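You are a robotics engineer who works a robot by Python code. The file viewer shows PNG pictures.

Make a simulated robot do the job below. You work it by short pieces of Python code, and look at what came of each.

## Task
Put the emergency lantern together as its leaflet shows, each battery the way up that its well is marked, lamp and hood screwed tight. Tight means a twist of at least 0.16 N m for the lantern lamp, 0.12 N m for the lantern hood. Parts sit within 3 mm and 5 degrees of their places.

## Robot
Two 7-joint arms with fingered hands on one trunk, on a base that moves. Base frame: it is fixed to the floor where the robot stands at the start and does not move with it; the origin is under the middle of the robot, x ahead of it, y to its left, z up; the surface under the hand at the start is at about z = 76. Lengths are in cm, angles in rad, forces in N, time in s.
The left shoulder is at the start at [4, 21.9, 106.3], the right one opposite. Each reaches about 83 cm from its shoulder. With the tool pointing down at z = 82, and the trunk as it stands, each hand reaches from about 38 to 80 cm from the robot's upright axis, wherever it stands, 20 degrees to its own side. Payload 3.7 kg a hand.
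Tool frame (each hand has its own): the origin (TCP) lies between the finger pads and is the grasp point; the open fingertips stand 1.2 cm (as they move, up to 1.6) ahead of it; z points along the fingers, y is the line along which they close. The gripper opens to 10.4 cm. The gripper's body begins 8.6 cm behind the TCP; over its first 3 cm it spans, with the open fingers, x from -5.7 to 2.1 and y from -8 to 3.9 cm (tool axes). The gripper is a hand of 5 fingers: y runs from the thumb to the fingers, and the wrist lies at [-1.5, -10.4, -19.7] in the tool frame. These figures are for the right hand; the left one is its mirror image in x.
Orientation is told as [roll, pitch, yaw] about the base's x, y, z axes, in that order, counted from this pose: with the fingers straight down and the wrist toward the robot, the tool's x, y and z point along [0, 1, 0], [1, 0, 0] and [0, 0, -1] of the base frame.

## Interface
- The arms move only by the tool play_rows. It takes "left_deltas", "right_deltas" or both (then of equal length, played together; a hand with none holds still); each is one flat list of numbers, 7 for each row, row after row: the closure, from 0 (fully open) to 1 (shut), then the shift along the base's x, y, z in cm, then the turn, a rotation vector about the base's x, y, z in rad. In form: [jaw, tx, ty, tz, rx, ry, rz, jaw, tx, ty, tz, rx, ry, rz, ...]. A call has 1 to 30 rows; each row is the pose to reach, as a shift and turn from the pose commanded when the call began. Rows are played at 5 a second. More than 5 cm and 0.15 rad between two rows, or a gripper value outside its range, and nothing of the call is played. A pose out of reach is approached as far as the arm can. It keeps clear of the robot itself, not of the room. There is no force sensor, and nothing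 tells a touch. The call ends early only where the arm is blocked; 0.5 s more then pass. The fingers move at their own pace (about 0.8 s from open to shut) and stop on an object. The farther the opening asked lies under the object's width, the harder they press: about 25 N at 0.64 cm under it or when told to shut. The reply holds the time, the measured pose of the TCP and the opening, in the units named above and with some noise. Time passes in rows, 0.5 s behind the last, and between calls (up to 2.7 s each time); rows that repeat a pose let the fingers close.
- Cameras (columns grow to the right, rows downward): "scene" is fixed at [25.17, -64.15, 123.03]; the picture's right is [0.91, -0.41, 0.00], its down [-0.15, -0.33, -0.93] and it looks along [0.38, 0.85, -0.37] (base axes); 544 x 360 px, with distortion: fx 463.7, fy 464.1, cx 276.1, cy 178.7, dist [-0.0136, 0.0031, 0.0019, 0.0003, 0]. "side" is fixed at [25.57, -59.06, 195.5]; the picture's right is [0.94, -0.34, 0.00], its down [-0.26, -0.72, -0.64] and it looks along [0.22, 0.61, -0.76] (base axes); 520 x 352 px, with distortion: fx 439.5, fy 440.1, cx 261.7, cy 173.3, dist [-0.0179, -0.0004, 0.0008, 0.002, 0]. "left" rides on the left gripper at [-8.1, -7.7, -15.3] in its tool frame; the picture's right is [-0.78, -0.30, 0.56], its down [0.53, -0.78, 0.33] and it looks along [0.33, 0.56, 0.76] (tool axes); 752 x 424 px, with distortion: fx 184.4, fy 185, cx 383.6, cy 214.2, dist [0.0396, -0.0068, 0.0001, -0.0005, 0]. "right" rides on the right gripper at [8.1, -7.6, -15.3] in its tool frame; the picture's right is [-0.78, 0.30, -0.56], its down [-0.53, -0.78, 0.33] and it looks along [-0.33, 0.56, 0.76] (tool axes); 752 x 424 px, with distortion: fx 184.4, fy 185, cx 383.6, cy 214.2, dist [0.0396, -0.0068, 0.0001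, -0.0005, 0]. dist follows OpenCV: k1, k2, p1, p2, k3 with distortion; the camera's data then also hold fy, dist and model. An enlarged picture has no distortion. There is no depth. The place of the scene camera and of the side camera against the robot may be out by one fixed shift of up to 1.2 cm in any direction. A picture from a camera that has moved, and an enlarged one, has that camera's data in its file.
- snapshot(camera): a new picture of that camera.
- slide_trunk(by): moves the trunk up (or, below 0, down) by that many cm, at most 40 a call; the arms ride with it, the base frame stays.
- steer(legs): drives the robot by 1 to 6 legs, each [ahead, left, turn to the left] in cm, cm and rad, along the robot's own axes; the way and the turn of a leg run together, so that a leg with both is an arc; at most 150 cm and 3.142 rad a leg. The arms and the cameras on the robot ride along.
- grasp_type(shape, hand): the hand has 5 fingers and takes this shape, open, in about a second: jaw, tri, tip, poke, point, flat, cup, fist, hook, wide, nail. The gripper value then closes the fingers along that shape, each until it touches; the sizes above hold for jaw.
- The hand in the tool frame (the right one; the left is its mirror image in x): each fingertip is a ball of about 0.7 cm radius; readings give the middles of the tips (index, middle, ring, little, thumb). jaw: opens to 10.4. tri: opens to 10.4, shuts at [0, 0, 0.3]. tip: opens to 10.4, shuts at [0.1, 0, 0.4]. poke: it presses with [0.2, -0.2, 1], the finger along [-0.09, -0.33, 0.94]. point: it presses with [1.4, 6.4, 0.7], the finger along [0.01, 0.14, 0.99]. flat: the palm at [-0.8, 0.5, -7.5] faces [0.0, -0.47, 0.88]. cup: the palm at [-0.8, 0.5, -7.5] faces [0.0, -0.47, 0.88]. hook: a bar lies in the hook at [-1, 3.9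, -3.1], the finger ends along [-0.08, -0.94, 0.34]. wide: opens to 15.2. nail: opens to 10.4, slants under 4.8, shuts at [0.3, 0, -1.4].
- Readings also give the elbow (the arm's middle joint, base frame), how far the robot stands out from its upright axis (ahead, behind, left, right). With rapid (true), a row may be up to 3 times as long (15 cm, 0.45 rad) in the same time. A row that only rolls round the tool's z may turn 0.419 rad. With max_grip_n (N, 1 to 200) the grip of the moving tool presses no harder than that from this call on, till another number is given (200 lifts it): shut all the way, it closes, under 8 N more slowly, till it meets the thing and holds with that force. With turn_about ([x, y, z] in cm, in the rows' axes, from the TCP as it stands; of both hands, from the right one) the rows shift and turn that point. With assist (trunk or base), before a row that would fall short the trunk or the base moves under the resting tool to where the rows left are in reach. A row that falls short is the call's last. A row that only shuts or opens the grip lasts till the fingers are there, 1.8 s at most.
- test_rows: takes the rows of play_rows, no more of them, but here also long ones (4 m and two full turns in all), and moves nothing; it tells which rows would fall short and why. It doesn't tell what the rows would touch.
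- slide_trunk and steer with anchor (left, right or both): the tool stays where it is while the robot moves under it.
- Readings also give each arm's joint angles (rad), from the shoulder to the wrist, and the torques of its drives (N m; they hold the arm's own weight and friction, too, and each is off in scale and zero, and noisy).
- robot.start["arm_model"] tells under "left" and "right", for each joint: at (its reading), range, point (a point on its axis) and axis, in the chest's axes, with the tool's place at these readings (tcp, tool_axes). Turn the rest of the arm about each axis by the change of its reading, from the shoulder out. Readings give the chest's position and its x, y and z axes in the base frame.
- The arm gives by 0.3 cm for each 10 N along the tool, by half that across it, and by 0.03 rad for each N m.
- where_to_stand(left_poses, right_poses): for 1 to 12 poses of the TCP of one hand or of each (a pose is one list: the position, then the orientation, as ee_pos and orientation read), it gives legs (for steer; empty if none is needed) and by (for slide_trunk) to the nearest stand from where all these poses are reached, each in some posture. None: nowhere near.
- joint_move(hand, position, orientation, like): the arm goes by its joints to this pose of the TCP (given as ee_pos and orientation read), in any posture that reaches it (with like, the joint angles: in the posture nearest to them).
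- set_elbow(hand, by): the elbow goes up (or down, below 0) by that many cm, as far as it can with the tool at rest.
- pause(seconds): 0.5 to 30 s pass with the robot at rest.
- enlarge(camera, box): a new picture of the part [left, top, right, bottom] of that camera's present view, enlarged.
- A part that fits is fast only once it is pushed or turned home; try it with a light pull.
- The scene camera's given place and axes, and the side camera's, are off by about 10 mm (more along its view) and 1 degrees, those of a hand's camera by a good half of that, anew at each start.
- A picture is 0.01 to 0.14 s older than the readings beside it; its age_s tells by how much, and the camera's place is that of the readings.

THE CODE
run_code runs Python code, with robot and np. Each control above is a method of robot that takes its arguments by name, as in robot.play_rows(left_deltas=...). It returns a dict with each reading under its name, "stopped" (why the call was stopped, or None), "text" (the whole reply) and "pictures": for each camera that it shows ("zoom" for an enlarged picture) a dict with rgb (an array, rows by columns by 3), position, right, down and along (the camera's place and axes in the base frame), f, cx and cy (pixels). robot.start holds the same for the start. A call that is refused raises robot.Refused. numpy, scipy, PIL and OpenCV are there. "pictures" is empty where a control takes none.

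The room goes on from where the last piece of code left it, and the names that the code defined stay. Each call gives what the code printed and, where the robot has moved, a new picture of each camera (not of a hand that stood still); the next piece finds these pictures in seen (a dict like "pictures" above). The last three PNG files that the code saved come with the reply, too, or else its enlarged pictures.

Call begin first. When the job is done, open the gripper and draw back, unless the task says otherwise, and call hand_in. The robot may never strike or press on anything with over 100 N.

Request:
begin()

```text
The code runs in /workdir/runs/start0.
time: 0.0
left_ee_pos: [33.24, 40.55, 107.6]
left_orientation: [-0.001, -0.001, 0.001]
left_gripper_width: 10.37
left_shape: jaw
left_fingertips: [[-0.61, 5.81, 0.25], [1.08, 5.9, 0.45], [2.85, 5.97, -0.01], [4.34, 5.7, -1.86], [-0.02, -5.85, 0.2]]
left_joint angles: [0.789, 1.901, -0.171, 2.077, 1.848, -1.398, 0.429]
left_joint torques: [3.41, 5.83, 8.14, -1.38, -0.33, 0.69, 0.02]
left_elbow: [-1.8, 52.17, 114.92]
right_ee_pos: [41.89, 7.58, 101.82]
right_orientation: [0.0, 0.002, -0.001]
right_gripper_width: 10.38
right_shape: jaw
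right_fingertips: [[0.64, 5.82, 0.37], [-1.08, 5.92, 0.47], [-2.82, 5.83, -0.06], [-4.28, 5.65, -1.9], [0.01, -5.94, 0.17]]
right_joint angles: [1.934, 0.099, -1.421, 1.759, -1.827, 1.737, -1.524]
right_joint torques: [16.32, 0.94, 8.29, -3.69, -1.0, 0.22, -0.12]
right_elbow: [33.73, -23.03, 117.93]
trunk travel left (down, up): [-30.0, 17.1]
robot x, y, heading: [0.27, 0.11, 0.0]
stands out: [49.5, 39.9, 59.6, 28.6]
chest position: [0.06, 0.25, 106.21]
chest axes: [[1.0, 0.0, -0.0005], [0.0, 1.0, -0.0022], [0.0005, 0.0022, 1.0]]
at 0 s; pictures: scene, right, left, side
```

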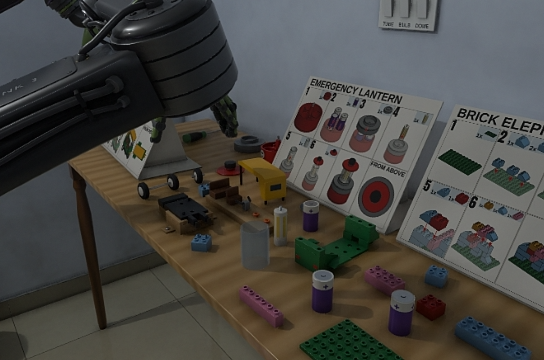

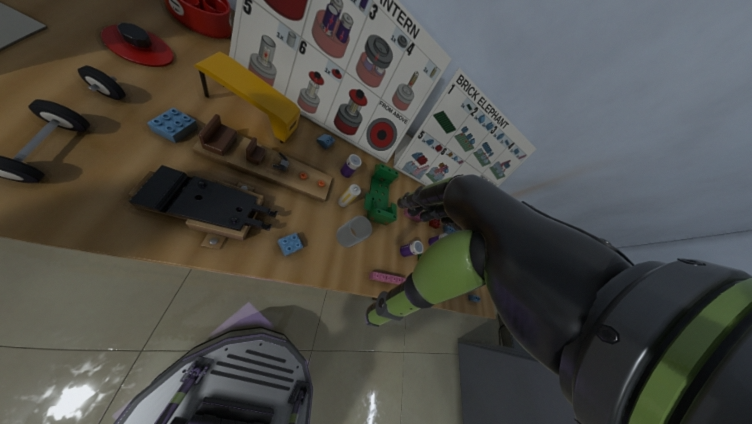

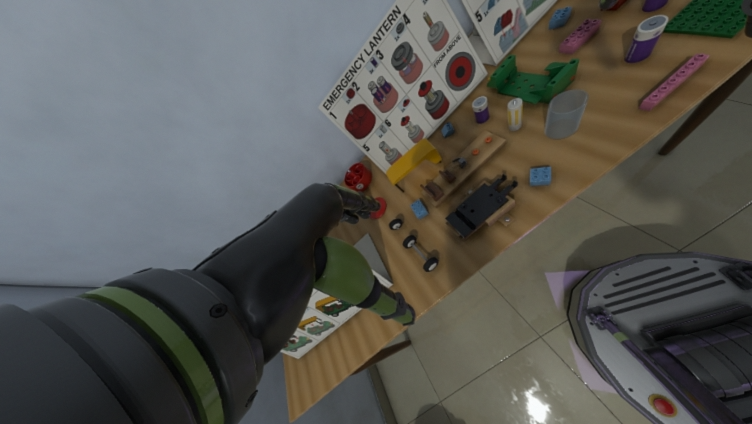

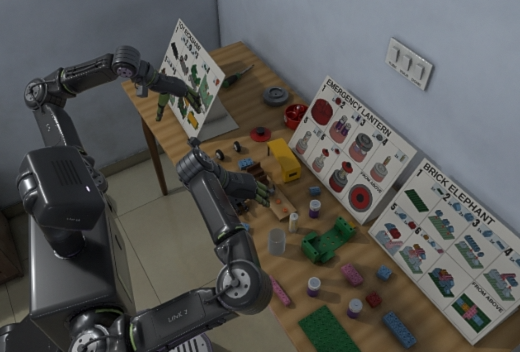

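```python
from PIL import Image
import os
def save(p,name,scale=1):
    im=Image.fromarray(np.asarray(p['rgb']).astype(np.uint8))
    if scale!=1: im=im.resize((int(im.width*scale),int(im.height*scale)),Image.LANCZOS)
    im.save(name)
r=robot.enlarge(camera='scene',box=[270,70,450,230]); print(r['text']); save(r['pictures']['zoom'],'a.png')
print(r['pictures']['zoom']['rgb'].shape, {k:v for k,v in r['pictures']['zoom'].items() if k!='rgb'})
r=robot.enlarge(camera='side',box=[280,70,420,230]); save(r['pictures']['zoom'],'b.png')
r=robot.enlarge(camera='side',box=[200,50,330,170]); save(r['pictures']['zoom'],'c.png')
print(robot.start['arm_model'])
print(robot.start.keys())
```

```text
2.23 times; it has an f, cx and cy of its own
(358, 544, 3) {'position': array([ 25.17, -64.15, 123.03]), 'right': array([ 0.9137, -0.4064,  0.    ]), 'down': array([-0.1488, -0.3345, -0.9306]), 'along': array([ 0.3782,  0.8503, -0.3661]), 'f': 1036.2, 'cx': 83.8, 'cy': 243.7, 'age_s': 0.044}
{'left': {'at': [0.78802, 1.90119, -0.17069, 2.07642, 1.84883, -1.39749, 0.42918], 'range': [[-1.15192, 2.96706], [-0.40143, 2.56563], [-2.56563, 2.56563], [0.03491, 2.51327], [-2.86234, 2.86234], [-2.00713, 2.00713], [-3.00197, 3.00197]], 'point': [[3.95, 14.83, 0.09], [3.95, 21.68, 0.11], [1.76, 30.68, 2.3], [-1.74, 51.78, 8.6], [6.32, 49.63, 13.33], [22.62, 41.45, 21.31], [25.94, 41.47, 16.92]], 'axis': [[0.0, -1.0, -0.0022], [0.7048, -0.0016, 0.7094], [0.2301, -0.9454, -0.2307], [0.5415, 0.3214, -0.7769], [-0.8189, 0.4108, -0.4008], [-0.3317, -0.9086, -0.2538], [-0.6026, -0.0029, 0.798]], 'slides': [False, False, False, False, False, False, False], 'tcp': [33.09, 40.02, 1.59], 'tool_axes': [[-0.0004, 1.0, 0.0034], [1.0, 0.0004, 0.001], [0.001, 0.0034, -1.0]]}, 'right': {'at': [1.93417, 0.10018, -1.42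, 1.75999, -1.82753, 1.7373, -1.5235], 'range': [[-1.15192, 2.96706], [-0.40143, 2.56563], [-2.56563, 2.56563], [0.03491, 2.51327], [-2.86234, 2.86234], [-2.00713, 2.00713], [-3.00197, 3.00197]], 'point': [[3.95, -15.3, 0.03], [3.95, -22.15, 0.01], [12.79, -23.11, 3.38], [33.52, -23.38, 11.6], [34.08, -13.98, 13.37], [31.36, 5.62, 15.52], [34.67, 5.64, 11.13]], 'axis': [[0.0, -1.0, -0.0022], [0.356, 0.0021, -0.9345], [0.9298, -0.1008, 0.354], [-0.366, -0.1514, 0.9182], [-0.1366, 0.9847, 0.108], [-0.7974, -0.0447, -0.6018], [0.6023, 0.0028, -0.7983]], 'slides': [False, False, False, False, False, False, False], 'tcp': [41.81, 7.19, -4.19], 'tool_axes': [[0.0004, 1.0, 0.0037], [1.0, -0.0004, 0.0006], [0.0006, 0.0037, -1.0]]}}
dict_keys(['stopped', 'text', 'time', 'left_ee_pos', 'left_orientation', 'left_gripper_width', 'left_shape', 'left_fingertips', 'left_joint angles', 'left_joint torques', 'left_elbow', 'right_ee_pos', 'right_orientation', 'right_gripper_width', 'right_shape', 'right_fingertips', 'right_joint angles', 'right_joint torques', 'right_elbow', 'trunk travel left (down, up)', 'robot x, y, heading', 'stands out', 'chest position', 'chest axes', 'pictures', 'arm_model'])
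at 0 s; pictures: a.png, b.png, c.png
```

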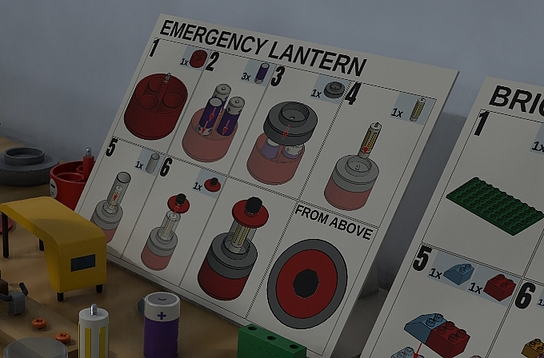

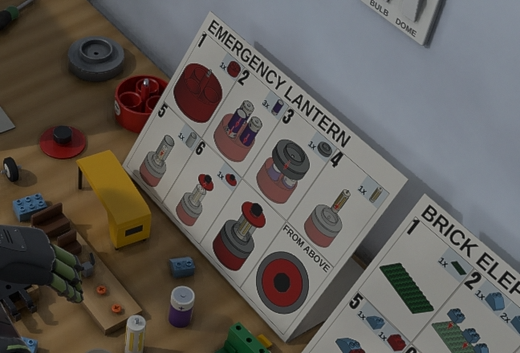

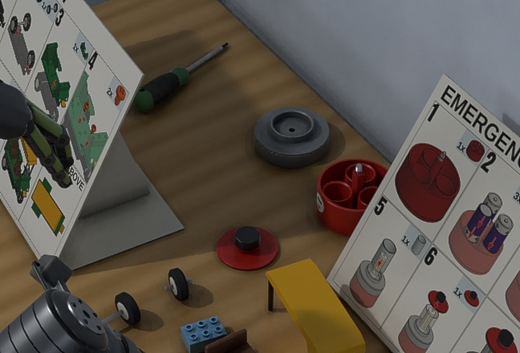

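```python
def zoom(cam,box,name,scale=1):
    r=robot.enlarge(camera=cam,box=box); p=r['pictures']['zoom']; save(p,name,scale); return p
zoom('scene',[300,80,380,140],'a.png',1.6)
zoom('scene',[345,95,425,165],'b.png',1.6)
zoom('scene',[280,130,380,210],'c.png',1.6)
```

```text
at 0 s; pictures: a.png, b.png, c.png
```

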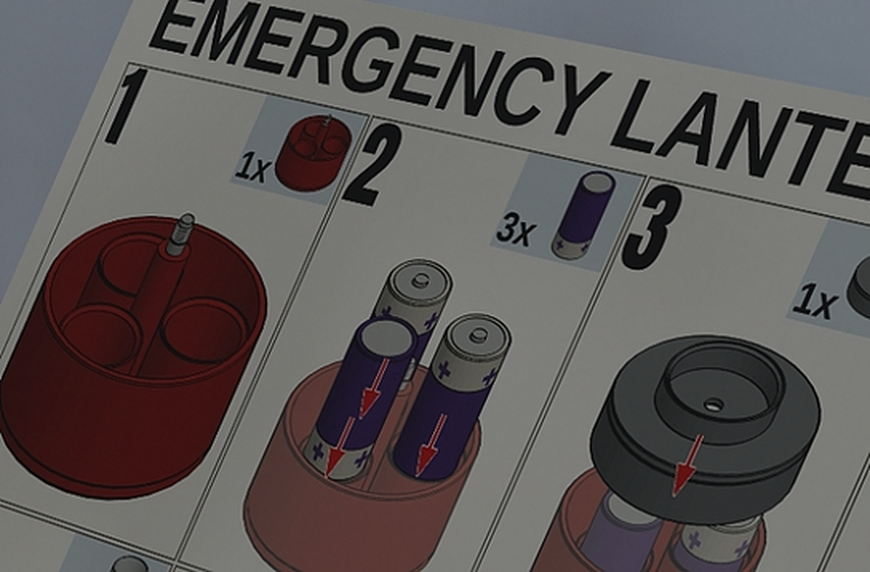

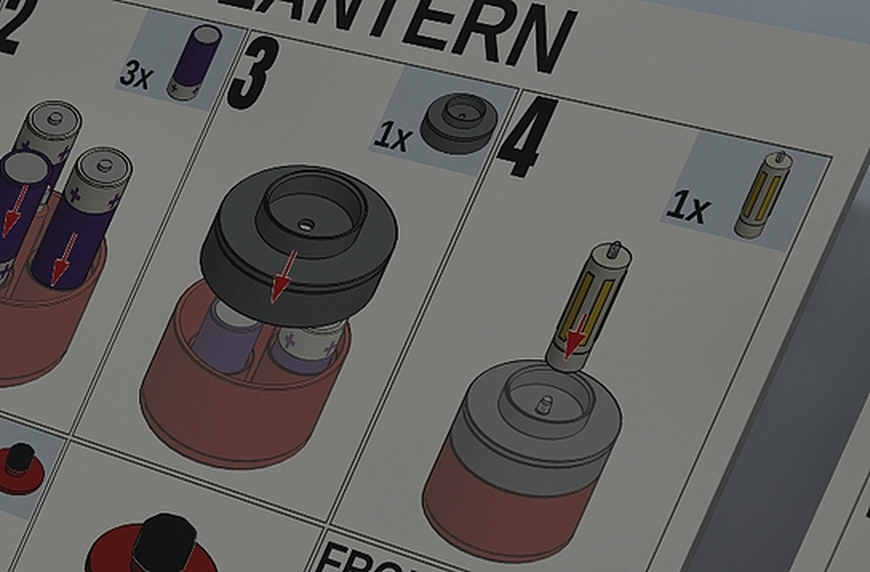

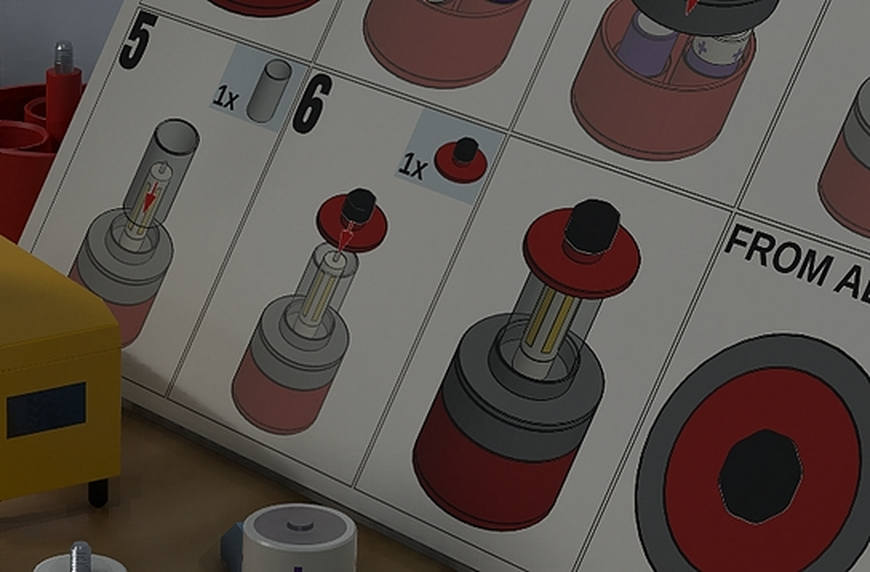

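```python
zoom('side',[245,78,325,150],'a.png',1.8)
zoom('scene',[230,190,340,280],'b.png',1.6)
zoom('scene',[300,255,440,345],'c.png',1.6)
```

```text
at 0 s; pictures: a.png, b.png, c.png
```

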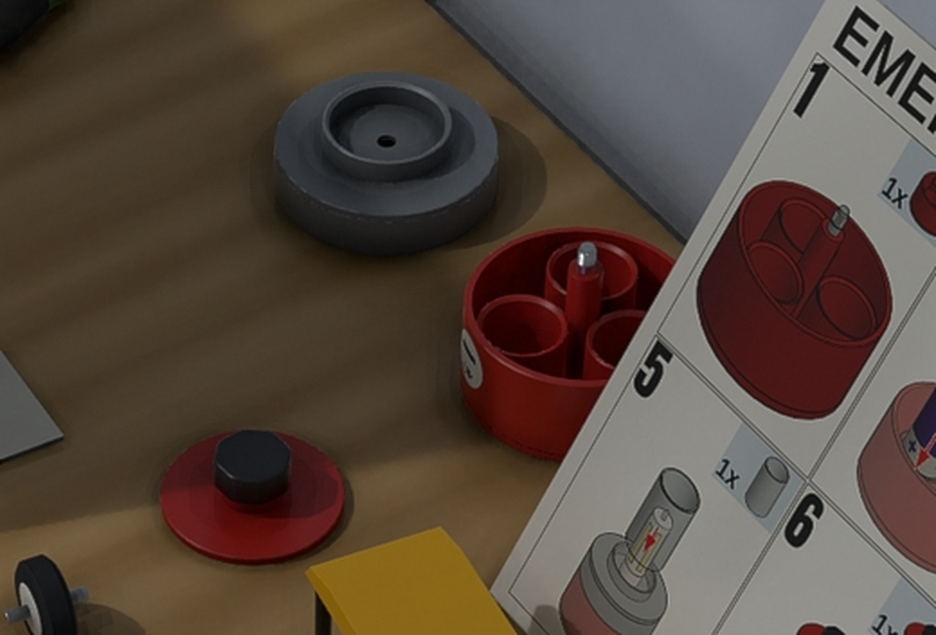

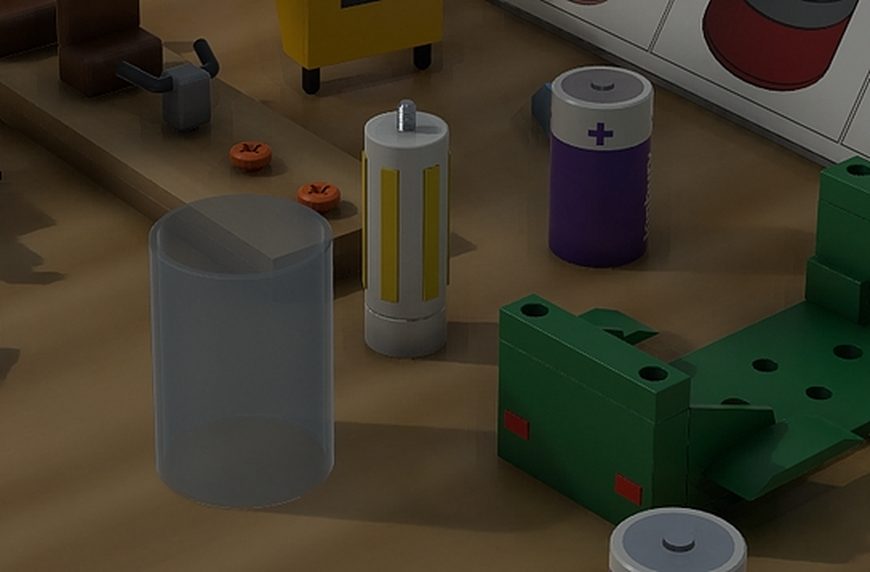

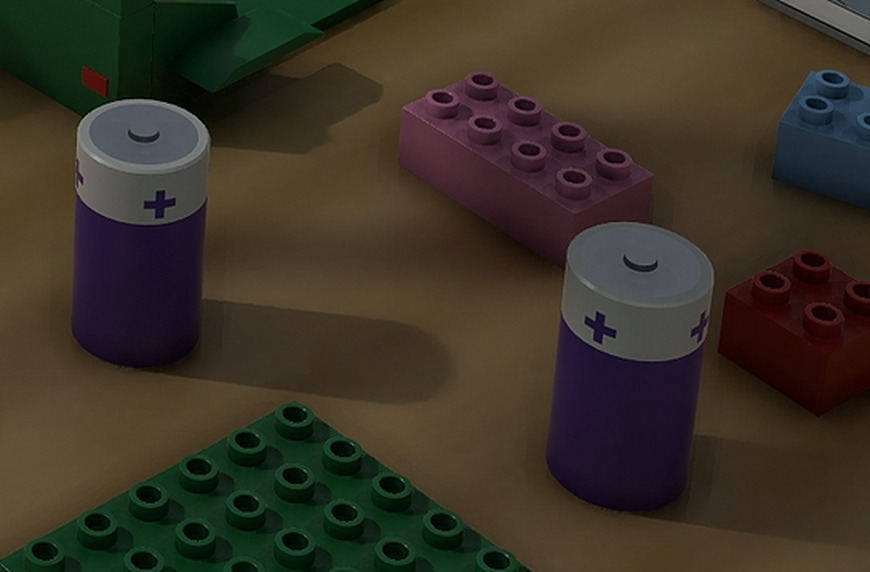

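```python
import cv2
from scipy.spatial.transform import Rotation as Rot
S=robot.start['pictures']
for c in S: print(c,{k:v for k,v in S[c].items() if k!='rgb'})
def ray(p,u,v):
    if 'dist' in p and p['dist'] is not None:
        K=np.array([[p['f'],0,p['cx']],[0,p.get('fy',p['f']),p['cy']],[0,0,1.]])
        x,y=cv2.undistortPointsIter(np.array([[[u,v]]],float),K,np.array(p['dist'],float),None,None,(3,100,1e-9))[0,0]
    else:
        x=(u-p['cx'])/p['f']; y=(v-p['cy'])/p['f']
    d=np.array(p['right'])*x+np.array(p['down'])*y+np.array(p['along'])
    return np.array(p['position'],float),d/np.linalg.norm(d)
def onz(p,u,v,z):
    o,d=ray(p,u,v); return o+d*(z-o[2])/d[2]
def tri(rs):
    A=np.zeros((3,3));b=np.zeros(3)
    for o,d in rs:
        M=np.eye(3)-np.outer(d,d);A+=M;b+=M@o
    X=np.linalg.solve(A,b)
    return X,[round(float(np.linalg.norm(np.cross(X-o,d))),2) for o,d in rs]
def proj(p,X):
    X=np.atleast_2d(np.array(X,float))-np.array(p['position'])
    c=np.stack([X@np.array(p['right']),X@np.array(p['down']),X@np.array(p['along'])],1)
    x=c[:,0]/c[:,2];y=c[:,1]/c[:,2]
    if 'dist' in p and p['dist'] is not None:
        k1,k2,p1,p2,k3=p['dist'];r2=x*x+y*y;k=1+k1*r2+k2*r2*r2+k3*r2**3
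        x,y=x*k+2*p1*x*y+p2*(r2+2*x*x),y*k+p1*(r2+2*y*y)+2*p2*x*y
    return np.stack([p['f']*x+p['cx'],p.get('fy',p['f'])*y+p['cy']],1)
np.set_printoptions(precision=2,suppress=True,linewidth=150)
pa=zoom('left',[325,145,405,225],'a.png',1.5)
pb=zoom('right',[90,0,260,90],'b.png',1.5)
```

```text
scene {'position': array([ 25.17, -64.15, 123.03]), 'right': array([ 0.9137, -0.4064,  0.    ]), 'down': array([-0.1488, -0.3345, -0.9306]), 'along': array([ 0.3782,  0.8503, -0.3661]), 'f': 463.7, 'cx': 276.1, 'cy': 178.7, 'fy': 464.1, 'dist': array([-0.0136,  0.0031,  0.0019,  0.0003,  0.    ]), 'model': 'radial', 'age_s': 0.044}
right {'position': array([ 34.19,  15.85, 117.28]), 'right': array([ 0.2964, -0.7764,  0.5563]), 'down': array([-0.7776, -0.5343, -0.3313]), 'along': array([ 0.5545, -0.3344, -0.7621]), 'f': 184.4, 'cx': 383.6, 'cy': 214.2, 'fy': 185.0, 'dist': array([ 0.0396, -0.0068,  0.0001, -0.0005,  0.    ]), 'model': 'radial', 'age_s': 0.026}
left {'position': array([ 25.46,  32.37, 122.75]), 'right': array([-0.2958, -0.777 , -0.5558]), 'down': array([-0.7769,  0.5342, -0.3335]), 'along': array([ 0.5559,  0.333 , -0.7616]), 'f': 184.4, 'cx': 383.6, 'cy': 214.2, 'fy': 185.0, 'dist': array([ 0.0396, -0.0068,  0.0001, -0.0005,  0.    ]), 'model': 'radial', 'age_s': 0.052}
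side {'position': array([ 25.57, -59.06, 195.5 ]), 'right': array([ 0.9415, -0.3369,  0.    ]), 'down': array([-0.2577, -0.7201, -0.6442]), 'along': array([ 0.217 ,  0.6066, -0.7648]), 'f': 439.5, 'cx': 261.7, 'cy': 173.3, 'fy': 440.1, 'dist': array([-0.0179, -0.0004,  0.0008,  0.002 ,  0.    ]), 'model': 'radial', 'age_s': 0.027}
at 0 s; pictures: a.png, b.png
```

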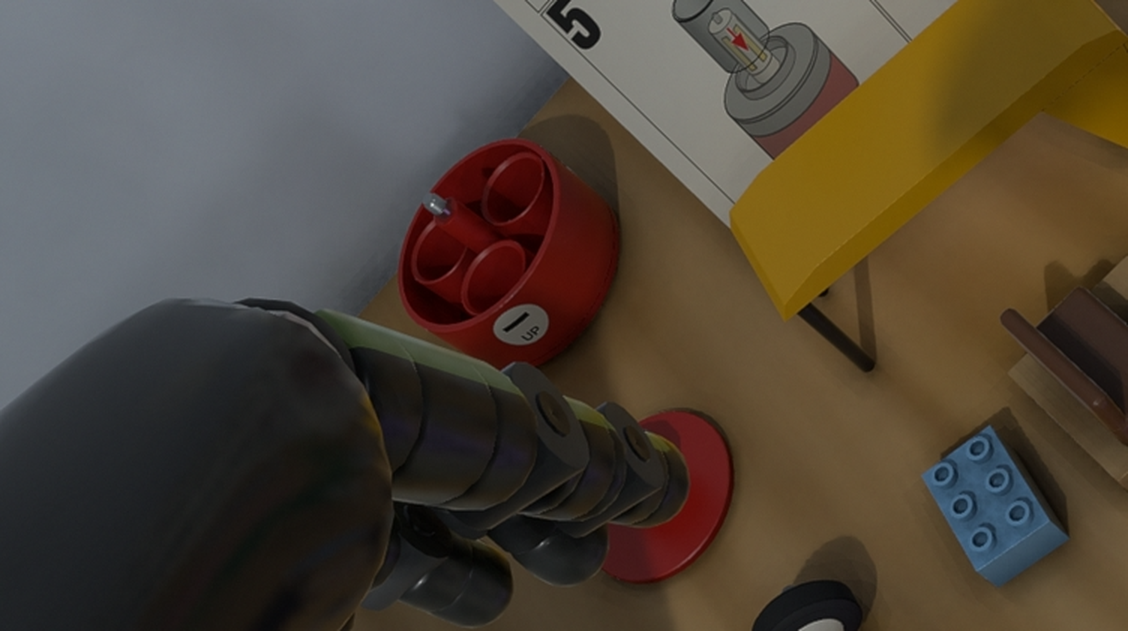

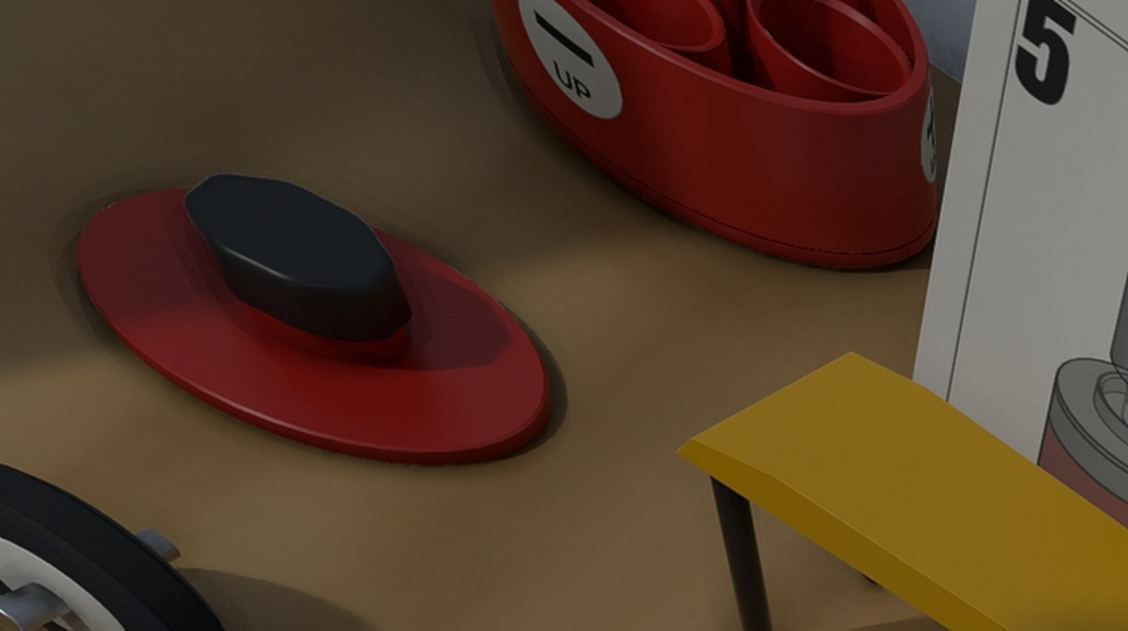

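```python
def scaled(p,s):
    q=dict(p); q['f']=p['f']*s; 
    if 'fy' in p: q['fy']=p['fy']*s
    q['cx']=(p['cx']+.5)*s-.5; q['cy']=(p['cy']+.5)*s-.5
    im=Image.fromarray(np.asarray(p['rgb']).astype(np.uint8))
    q['rgb']=np.array(im.resize((int(round(im.width*s)),int(round(im.height*s))),Image.LANCZOS))
    return q
def gam(a,g=0.7): return (255*(np.asarray(a)/255.)**g).astype(np.uint8)
def zoom(cam,box,name=None,scale=1.5,g=0.75):
    r=robot.enlarge(camera=cam,box=[int(round(b)) for b in box]); p=scaled(r['pictures']['zoom'],scale)
    if name: Image.fromarray(gam(p['rgb'],g)).save(name)
    return p
def ortho(p,z,xr,yr,res=10):
    # top view: x up, y left
    xs=np.arange(xr[1],xr[0],-1/res); ys=np.arange(yr[1],yr[0],-1/res)
    Xg,Yg=np.meshgrid(xs,ys,indexing='ij')
    P=np.stack([Xg.ravel(),Yg.ravel(),np.full(Xg.size,z)],1)
    uv=proj(p,P).astype(np.float32)
    im=cv2.remap(gam(p['rgb']),uv[:,0].reshape(Xg.shape),uv[:,1].reshape(Xg.shape),cv2.INTER_CUBIC)
    im=np.ascontiguousarray(im)
    for x in range(int(np.ceil(xr[0]/10)*10),int(xr[1])+1,10):
        v=int((xr[1]-x)*res); cv2.line(im,(0,v),(im.shape[1],v),(0,255,255),1); cv2.putText(im,str(x),(2,v-2),0,0.5,(255,255,0),1)
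    for y in range(int(np.ceil(yr[0]/10)*10),int(yr[1])+1,10):
        u=int((yr[1]-y)*res); cv2.line(im,(u,0),(u,im.shape[0]),(0,255,255),1); cv2.putText(im,str(y),(u+2,14),0,0.5,(255,255,0),1)
    return im
Image.fromarray(ortho(S['side'],76,(30,100),(-50,90),9)).save('a.png')
Image.fromarray(ortho(S['left'],76,(30,100),(-50,90),9)).save('b.png')
Image.fromarray(ortho(S['right'],76,(30,100),(-50,90),9)).save('c.png')
```

```text
at 0 s; pictures: a.png, b.png, c.png
```

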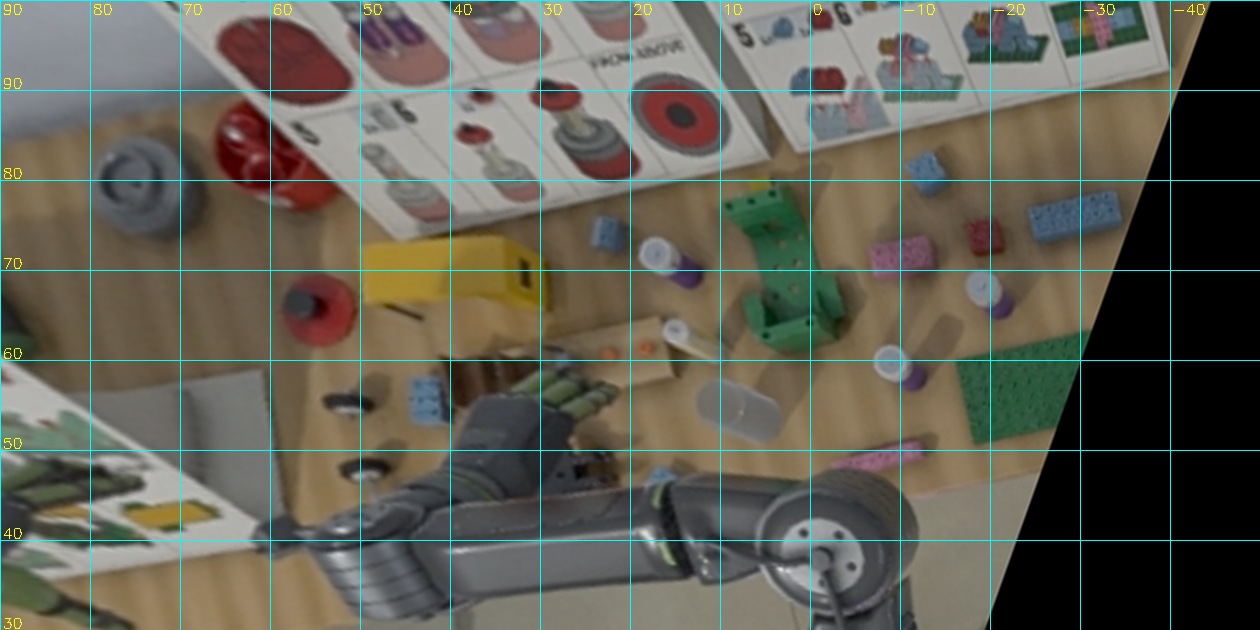

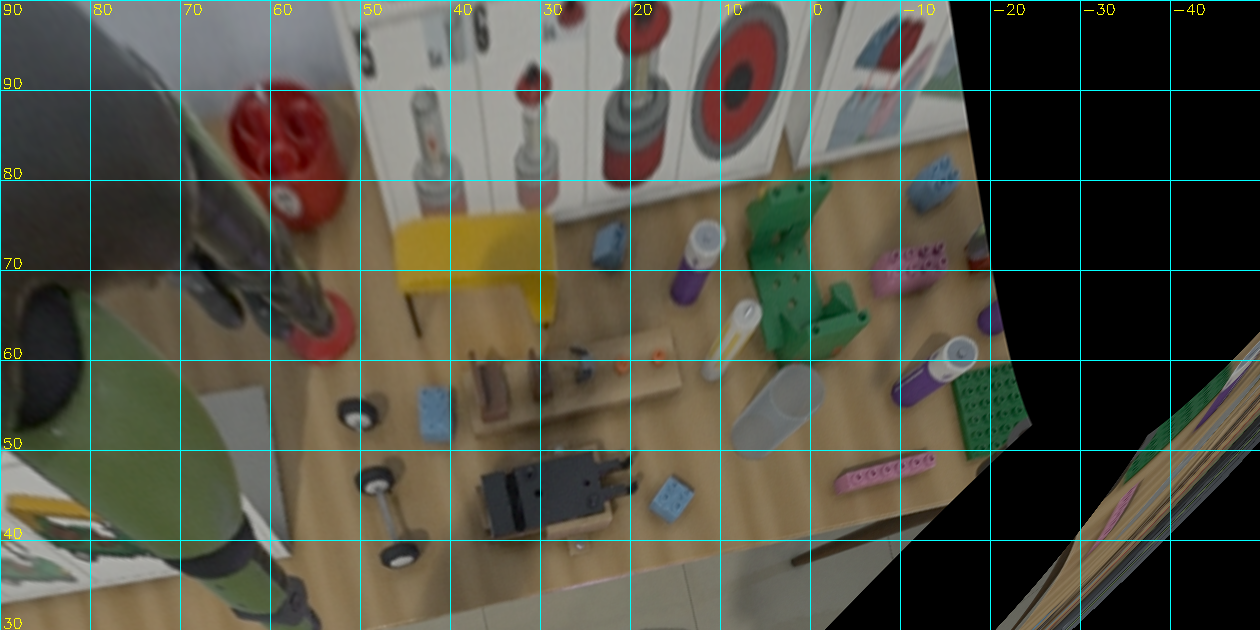

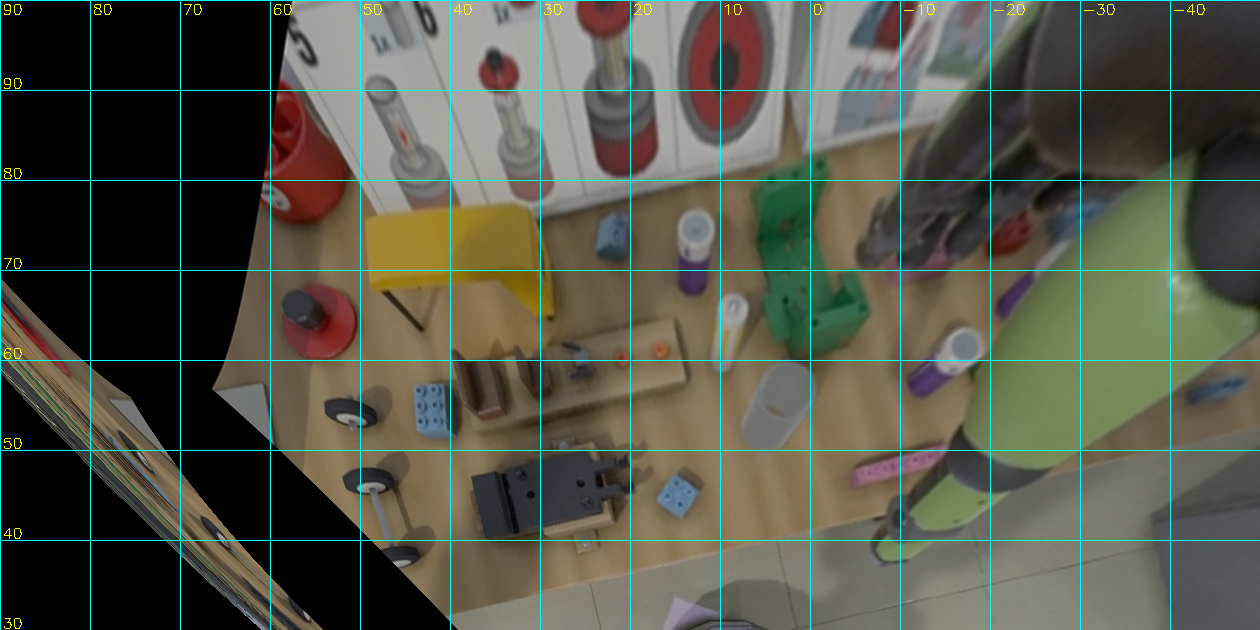

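```python
import time
R0=np.array([[0,1,0],[1,0,0],[0,0,-1.]]).T
def Rof(rpy): return Rot.from_euler('xyz',rpy).as_matrix()@R0
def rpyof(R): return Rot.from_matrix(R@R0.T).as_euler('xyz')
def Rz(a): return Rot.from_rotvec([0,0,a]).as_matrix()
def Ry(a): return Rot.from_rotvec([0,a,0]).as_matrix()
def Rx(a): return Rot.from_rotvec([a,0,0]).as_matrix()
D=np.pi/180
t0=time.time(); rs=[robot.pause(seconds=0.5) for i in range(6)]; print(time.time()-t0)
for r in rs: print(r['time'],r['left_ee_pos'],r['left_orientation'],r['left_joint torques'],r['robot x, y, heading'],r['left_joint angles'])
print(rs[-1]['text'])
print(robot.where_to_stand(left_poses=[[80.5,56.5,84,0,0,0.2],[78,73,79,0,0,0.4],[64,54.5,79,0,0,0.2]]))
print([m for m in dir(robot) if not m.startswith('_')])
```

```text
2.1335365772247314
0.5 [33.24, 40.58, 107.57] [-0.001, -0.001, 0.001] [3.22, 5.51, 8.4, -1.37, -0.33, 0.67, 0.04] [0.27, 0.11, 0.0] [0.791, 1.901, -0.175, 2.075, 1.85, -1.396, 0.428]
1.0 [33.23, 40.58, 107.57] [-0.001, -0.001, 0.001] [3.3, 5.68, 8.15, -1.44, -0.33, 0.69, 0.02] [0.27, 0.11, 0.0] [0.791, 1.901, -0.175, 2.075, 1.848, -1.398, 0.428]
1.5 [33.23, 40.58, 107.57] [-0.001, -0.001, 0.001] [3.5, 5.85, 8.0, -1.34, -0.32, 0.7, 0.0] [0.27, 0.11, 0.0] [0.791, 1.901, -0.175, 2.075, 1.848, -1.398, 0.428]
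2.0 [33.23, 40.58, 107.57] [-0.001, -0.001, 0.001] [3.54, 5.76, 8.05, -1.41, -0.34, 0.68, -0.01] [0.27, 0.11, 0.0] [0.791, 1.901, -0.175, 2.075, 1.848, -1.398, 0.428]
2.5 [33.23, 40.58, 107.57] [-0.001, -0.001, 0.001] [3.36, 5.82, 8.08, -1.36, -0.3, 0.68, 0.01] [0.27, 0.11, 0.0] [0.791, 1.901, -0.175, 2.075, 1.848, -1.398, 0.428]
3.1 [33.23, 40.58, 107.57] [-0.001, -0.001, 0.001] [3.51, 5.61, 8.04, -1.37, -0.33, 0.69, 0.0] [0.27, 0.11, 0.0] [0.791, 1.901, -0.175, 2.075, 1.848, -1.398, 0.428]
time: 3.1
left_ee_pos: [33.23, 40.58, 107.57]
left_orientation: [-0.001, -0.001, 0.001]
left_gripper_width: 10.37
left_shape: jaw
left_fingertips: [[-0.61, 5.81, 0.25], [1.08, 5.9, 0.45], [2.85, 5.97, -0.01], [4.34, 5.7, -1.86], [-0.02, -5.85, 0.2]]
left_joint angles: [0.791, 1.901, -0.175, 2.075, 1.848, -1.398, 0.428]
left_joint torques: [3.51, 5.61, 8.04, -1.37, -0.33, 0.69, 0.0]
left_elbow: [-1.8, 52.17, 114.92]
right_ee_pos: [41.9, 7.6, 101.84]
right_orientation: [-0.002, 0.003, -0.001]
right_gripper_width: 10.38
right_shape: jaw
right_fingertips: [[0.64, 5.82, 0.37], [-1.08, 5.92, 0.47], [-2.82, 5.83, -0.06], [-4.28, 5.65, -1.9], [0.01, -5.94, 0.17]]
right_joint angles: [1.934, 0.099, -1.421, 1.758, -1.827, 1.738, -1.525]
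right_joint torques: [16.37, 0.99, 8.25, -3.42, -0.98, 0.23, -0.15]
right_elbow: [33.73, -23.03, 117.93]
trunk travel left (down, up): [-30.0, 17.1]
robot x, y, heading: [0.27, 0.11, 0.0]
stands out: [49.5, 39.9, 59.6, 28.5]
chest position: [0.06, 0.25, 106.21]
chest axes: [[1.0, 0.0, -0.0005], [0.0, 1.0, -0.0022], [0.0005, 0.0022, 1.0]]
{'stopped': None, 'text': 'legs: [[30.0, 15.0, 0.0]]\nby: 0.0', 'legs': [[30.0, 15.0, 0.0]], 'by': 0.0, 'pictures': {}}
['Refused', 'start']
at 3 s; pictures: scene, side
```

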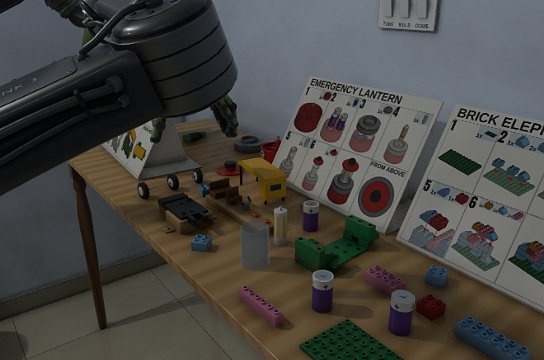

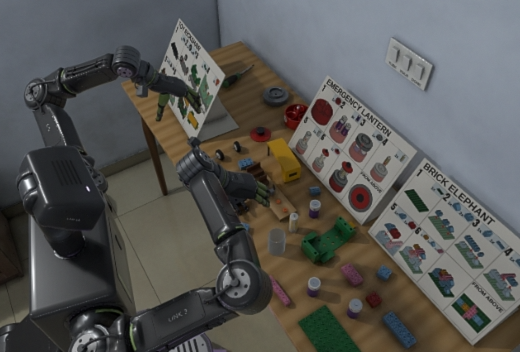

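```python
ST=dict(rs[-1])
def upd(r):
    global ST
    for k,v in r.items():
        if k not in('pictures','text'): ST[k]=v
    return r
def pose(h): return np.array(ST[h+'_ee_pos'],float),Rof(ST[h+'_orientation'])
GR={'left':0.0,'right':0.0}
def brief(h=None):
    for hh in ([h] if h else ['left','right']):
        print(hh,'pos',ST[hh+'_ee_pos'],'rpy',np.round(np.array(ST[hh+'_orientation'])/D,1),'w',ST[hh+'_gripper_width'],'q',np.array(ST[hh+'_joint angles']),'elb',ST[hh+'_elbow'])
def mkrows(p0,R0_,way,g,step=3.0,ang=0.12):
    rows=[];pa,Ra=p0,R0_
    for w in way:
        pb,Rb=np.array(w[0],float),(w[1] if w[1] is not None else Ra)
        rv=Rot.from_matrix(Rb@Ra.T).as_rotvec()
        n=max(1,int(np.ceil(np.linalg.norm(pb-pa)/step-1e-6)),int(np.ceil(np.linalg.norm(rv)/ang-1e-6)))
        for i in range(1,n+1):
            p=pa+(pb-pa)*i/n; R=Rot.from_rotvec(rv*i/n).as_matrix()@Ra
            rows.append((p,R))
        pa,Ra=pb,Rb
    return rows
def flat(rows,p0,R0_,g):
    out=[]
    for p,R in rows: out+=[g]+list(p-p0)+list(Rot.from_matrix(R@R0_.T).as_rotvec())
    return [float(x) for x in out]
def play(h,fl,**kw):
    r=upd(robot.play_rows(**{h+'_deltas':fl},**kw))
    if r['stopped']: print('STOPPED',r['stopped'])
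    return r
def go(h,way,step=3.0,ang=0.12,quiet=False,**kw):
    # way: list of (pos,R)
    p0,Rs=pose(h); rows=mkrows(p0,Rs,way,GR[h],step,ang)
    while rows:
        ch=rows[:30]; rows=rows[30:]
        # keep total rotation of a call under pi
        r=play(h,flat(ch,p0,Rs,GR[h]),**kw)
        p0,Rs=ch[-1]
        pm,Rm=pose(h)
        e=np.linalg.norm(pm-p0); ea=np.linalg.norm(Rot.from_matrix(Rm@Rs.T).as_rotvec())
        if r['stopped'] or e>1.0 or ea>0.06:
            print('SHORT',round(e,2),round(ea,3)); print(r['text'][:600]); brief(h); return False
    if not quiet: brief(h)
    return True
def test(h,way):
    p0,Rs=pose(h); rows=mkrows(p0,Rs,way,GR[h],30,0.8)
    r=robot.test_rows(**{h+'_deltas':flat(rows,p0,Rs,GR[h])}); return r['text']
def rel(h,d=(0,0,0),rv=(0,0,0),step=1.0,ang=0.1,hold=0,**kw):
    d=np.array(d,float);rv=np.array(rv,float)
    n=max(1,int(np.ceil(np.linalg.norm(d)/step-1e-6)),int(np.ceil(np.linalg.norm(rv)/ang-1e-6)))
    fl=[]
    for i in list(range(1,n+1))+[n]*hold: fl+=[GR[h]]+list(d*i/n)+list(rv*i/n)
    return play(h,[float(x) for x in fl],**kw)
def grip(h,g,n=2,**kw):
    GR[h]=float(g); r=play(h,[float(g),0,0,0,0,0,0]*n,**kw); return r
for nm,a,b in [('TL',(308,76),(329,75)),('TR',(443,101),(418,150)),('BR',(385,234),(361,226)),('elTL',(456,105),(425,158))]:
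    print(nm,tri([ray(S['scene'],*a),ray(S['side'],*b)]))
print(test('right',[([50,-25,105],Rof([0,0,0]))]))
print(test('right',[([50,0,100],Rof([0,0,1.2]))]))
print(test('right',[([50,0,100],Rof([0,0,-1.2]))]))
zoom('side',[110,0,270,160],'a.png')
```

```text
TL (array([ 86.47,  48.28, 102.98]), [1.63, 1.63])
TR (array([ 96.35,   8.11, 102.97]), [1.08, 1.08])
BR (array([80.78,  3.68, 77.51]), [0.82, 0.82])
elTL (array([ 96.75,   4.9 , 102.75]), [1.02, 1.02])
every row is in reach
right fingertips at the last pose, as now bent (base frame): [[55.8, -24.5, 104.9], [55.9, -26.2, 104.8], [55.9, -27.9, 105.2], [55.7, -29.4, 107.0], [44.1, -25.1, 104.9]]
right hand would fall short: row 2 (row 2: joint 7 at its end (1 is at the shoulder); short by 1.2 cm and 0.14 rad; another posture of the arm reaches the last pose; with assist the robot looks for a place from which the rows are in reach)
right fingertips at the last pose, as now bent (base frame): [[51.5, 5.6, 99.9], [53.1, 5.0, 99.8], [54.7, 4.4, 100.2], [56.0, 3.7, 102.0], [47.8, -5.6, 99.9]]
every row is in reach
right fingertips at the last pose, as now bent (base frame): [[52.6, -5.3, 99.9], [51.1, -6.0, 99.8], [49.5, -6.6, 100.2], [48.0, -6.9, 102.0], [47.8, 5.4, 99.9]]
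at 3 s; pictures: scene, side, a.png
```

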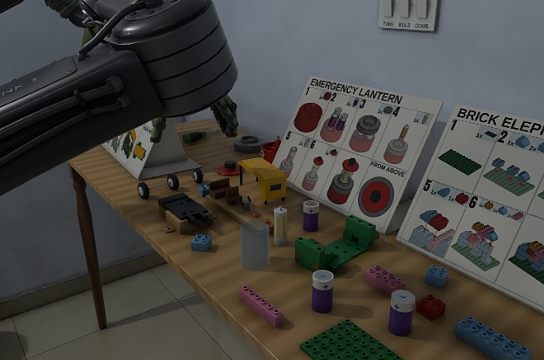

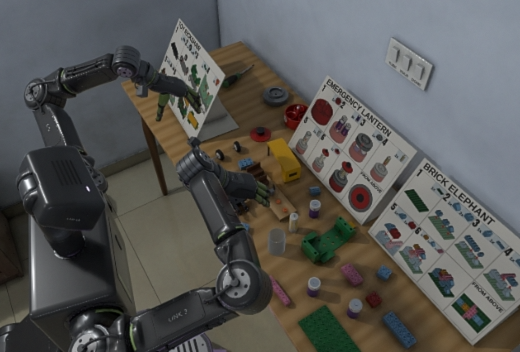

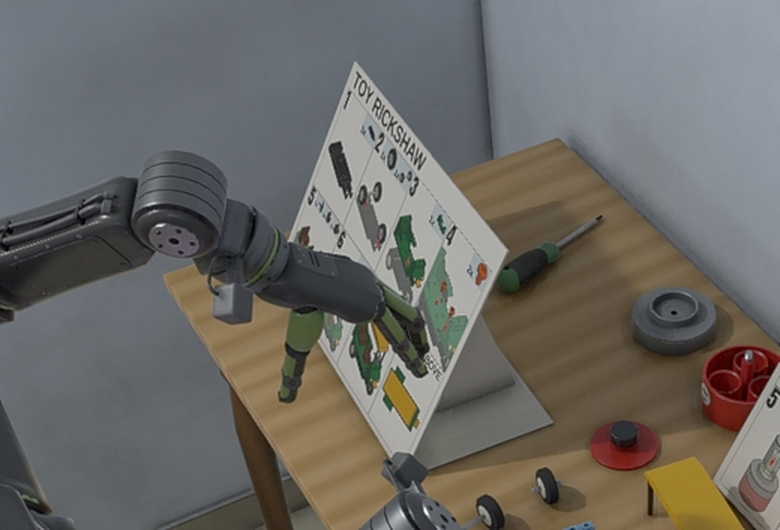

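```python
# leaflet plane (approx)
eu=np.array([np.sin(12*D),-np.cos(12*D),0]); O=np.array([73.0,45.5,76.5]); ev=np.array([86.5,48.3,103.5])-O; ev-=eu*(ev@eu); ev/=np.linalg.norm(ev)
def LP(a,b): return O+np.multiply.outer(a,eu)+np.multiply.outer(b,ev)
VIEWS=[]
def boxof(p,P,m=6):
    uv=proj(p,P); H,W=p['rgb'].shape[:2]
    c=(np.array(P)-p['position'])@p['along']
    uv=uv[(c>5)&(np.linalg.norm(np.array(P)-p['position'],axis=1)<c*2.6)]
    uv=uv[(uv[:,0]>0)&(uv[:,0]<W)&(uv[:,1]>0)&(uv[:,1]<H)]
    if len(uv)<4: return None
    return [max(0,uv[:,0].min()-m),max(0,uv[:,1].min()-m),min(W,uv[:,0].max()+m),min(H,uv[:,1].max()+m)]
def snap(cam):
    return robot.snapshot(camera=cam)['pictures'][cam]
def calview(cam,tag):
    p=snap(cam); n=0
    for a0,a1 in [(0,21),(21,42),(45,66),(66,87)]:
        A,B=np.meshgrid(np.linspace(a0,a1,6),np.linspace(0,30,6)); b=boxof(p,LP(A.ravel(),B.ravel()),2)
        if b is None or b[2]-b[0]<20 or b[3]-b[1]<20: continue
        q=robot.enlarge(camera=cam,box=[int(x) for x in b])['pictures']['zoom']
        VIEWS.append(dict(cam=cam,tag=tag,p=q,rng=(a0,a1))); n+=1
    return p,n
calview('left','L0');calview('right','R0');calview('side','side0');calview('scene','scene0')
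ims=[]
for i,(pp,rpy) in enumerate([([52,0,100],[0,-0.5,0]),([55,-10,100],[0,-0.4,0.6]),([55,-5,100],[0.5,-0.3,0.3]),([52,-20,100],[-0.4,-0.5,0.2]),([52,-20,100],[0,-0.2,-0.5])]):
    t=test('right',[(pp,Rof(rpy))])
    if not t.startswith('every'): print(t); continue
    go('right',[(pp,Rof(rpy))]); upd(robot.pause(seconds=0.5))
    p,n=calview('right','R%d'%(i+1)); print(n); ims.append(gam(p['rgb']))
Image.fromarray(np.vstack([np.hstack(ims[:2]),np.hstack(ims[-2:])])).save('a.png')
```

```text
right pos [51.88, -0.17, 100.22] rpy [ -0.1 -28.8   0.2] w 10.37 q [ 1.94  0.34 -1.74  2.02 -2.42  1.53 -1.39] elb [32.72, -30.6, 116.96]
4
right pos [54.92, -9.81, 100.12] rpy [  0.2 -22.9  34.1] w 10.37 q [ 1.97  0.87 -1.82  1.91 -1.94  0.63 -2.39] elb [24.44, -44.53, 114.36]
4
right pos [55.01, -5.33, 99.73] rpy [ 28.7 -17.5  17.4] w 10.37 q [ 1.87  0.81 -1.76  1.83 -1.78  0.53 -2.11] elb [26.51, -43.34, 113.07]
4
right pos [51.87, -19.98, 100.12] rpy [-22.9 -28.5  11.1] w 10.37 q [ 2.08  0.87 -1.94  2.26 -2.53  1.4  -1.81] elb [23.52, -44.87, 116.49]
3
right pos [52.21, -20.12, 100.13] rpy [  0.  -11.4 -28.8] w 10.37 q [ 2.05  0.72 -1.78  1.95 -2.04  1.65 -1.47] elb [26.57, -41.37, 117.51]
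3
at 15 s; pictures: scene, right, side, a.png
```

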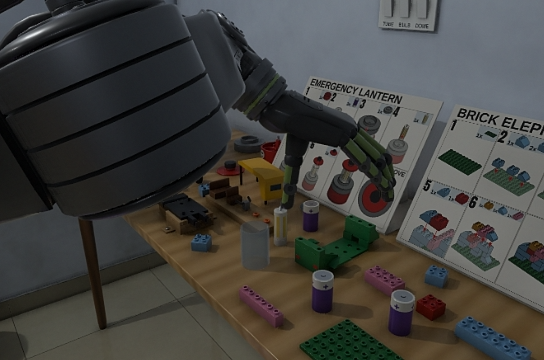

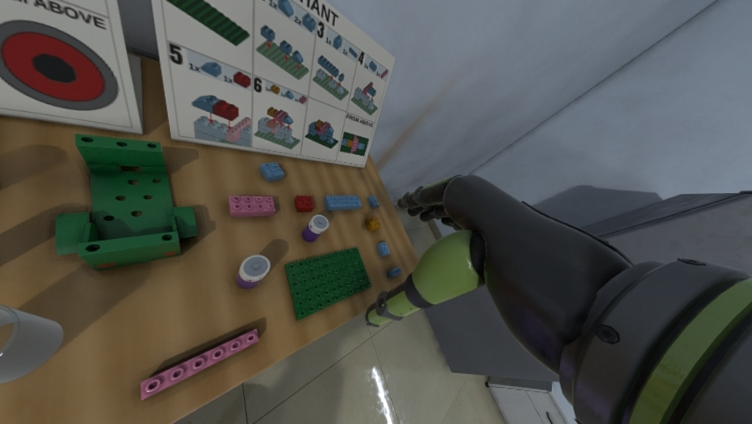

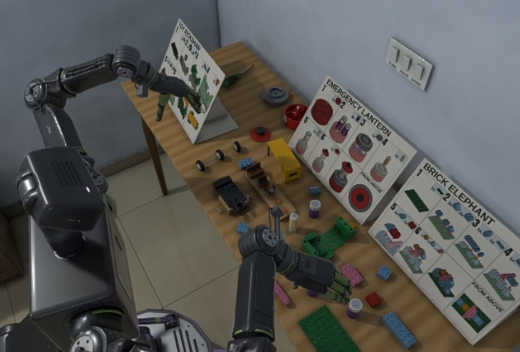

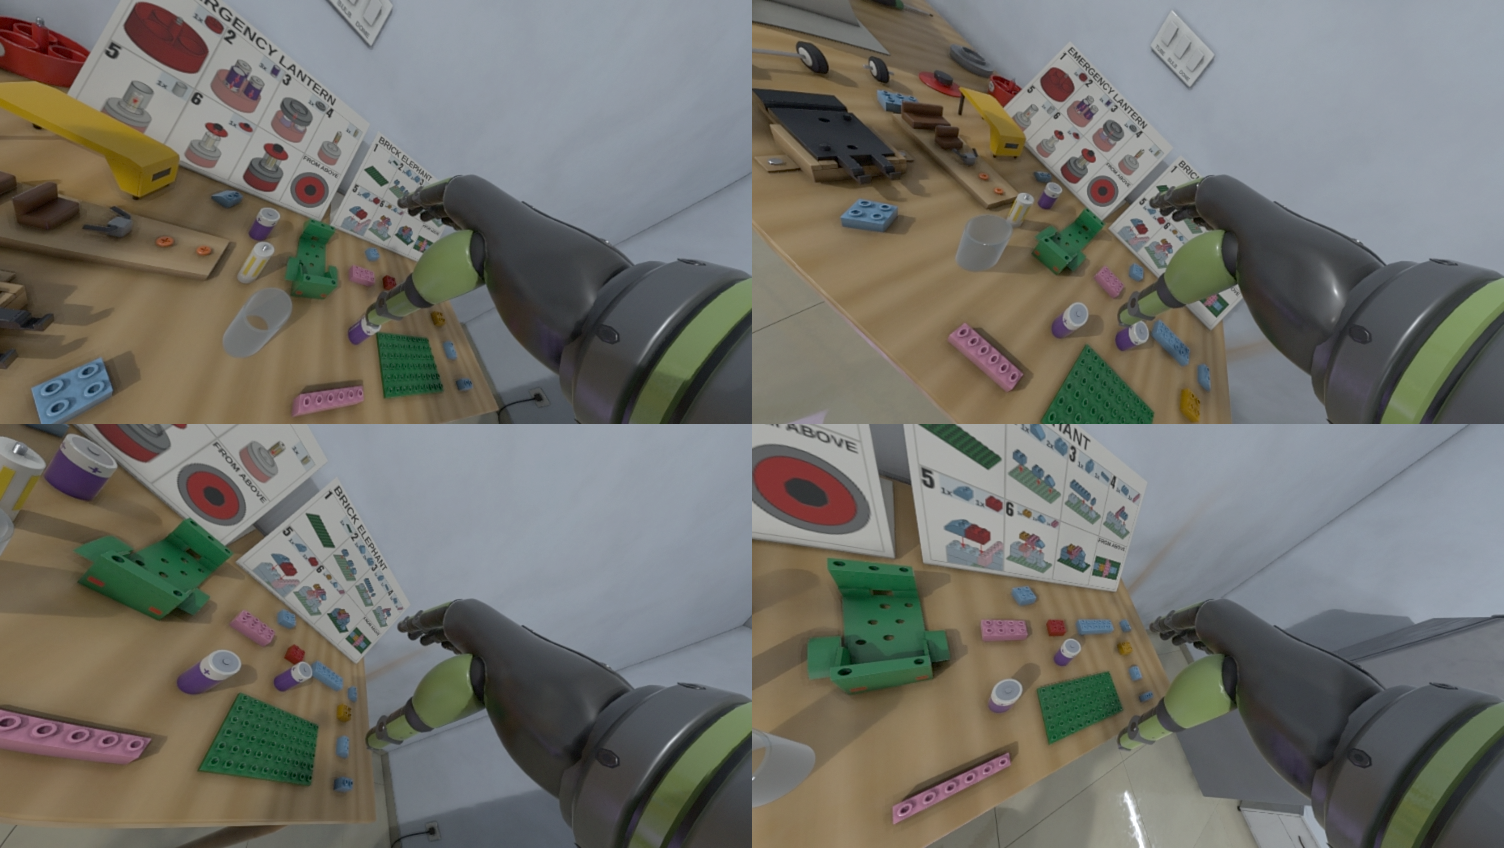

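```python
print(test('right',[([35,-25,100],Rof([0,0,0.2]))]))
go('right',[([35,-25,100],Rof([0,0,0.2]))])
ims=[]
for i,(pp,rpy) in enumerate([([48,30,103],[0,-0.5,0]),([54,30,101],[0,-0.4,-0.6]),([55,20,100],[-0.5,-0.3,-0.3]),([54,22,101],[0.4,-0.5,-0.2]),([54,18,100],[0,-0.2,0.4]),([58,30,98],[0,0,-0.6])]):
    t=test('left',[(pp,Rof(rpy))])
    if not t.startswith('every'): print(t); continue
    go('left',[(pp,Rof(rpy))]); upd(robot.pause(seconds=0.5))
    p,n=calview('left','L%d'%(i+1)); print(n); ims.append(gam(p['rgb']))
Image.fromarray(np.vstack([np.hstack(ims[:2]),np.hstack(ims[-2:])])).save('a.png')
```

```text
every row is in reach
right fingertips at the last pose, as now bent (base frame): [[40.6, -23.2, 99.6], [41.1, -24.9, 99.5], [41.4, -26.5, 100.0], [41.5, -28.0, 101.9], [29.3, -26.1, 99.8]]
right pos [35.05, -24.89, 99.94] rpy [-0.3 -0.3 11.7] w 10.37 q [ 2.15  1.37 -1.58  2.4  -1.57  1.43 -2.28] elb [10.81, -52.59, 110.94]
left pos [48.38, 30.09, 103.11] rpy [  0.  -28.5   0. ] w 10.37 q [-0.17  1.96  0.35  2.29  0.87 -0.81  1.33] elb [7.78, 51.05, 118.59]
4
left pos [53.65, 30.01, 100.96] rpy [  0.3 -22.7 -34.5] w 10.37 q [-0.6   1.95  0.65  1.77  2.21 -0.51 -0.39] elb [12.44, 51.3, 115.77]
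4
left pos [54.87, 19.99, 99.95] rpy [-29.  -17.2 -16.9] w 10.37 q [-0.79  2.14  0.73  1.75  2.48 -0.36 -0.07] elb [18.0, 47.83, 117.75]
4
left pos [54.09, 21.9, 101.02] rpy [ 23.1 -28.5 -11.4] w 10.37 q [-0.75  2.36  0.83  2.18  0.67 -1.16  1.45] elb [21.16, 43.25, 122.33]
4
left pos [53.91, 18.24, 100.12] rpy [  0.1 -11.3  22.8] w 10.37 q [-0.84  2.54  1.02  1.91  1.23 -1.33  1.69] elb [25.23, 38.5, 123.88]
4
left pos [58.21, 29.88, 97.81] rpy [ -0.2   0.1 -34. ] w 10.37 q [-1.    2.24  1.02  1.36  2.1  -0.94 -0.28] elb [22.33, 45.75, 117.24]
4
at 34 s; pictures: scene, right, left, side, a.png
```

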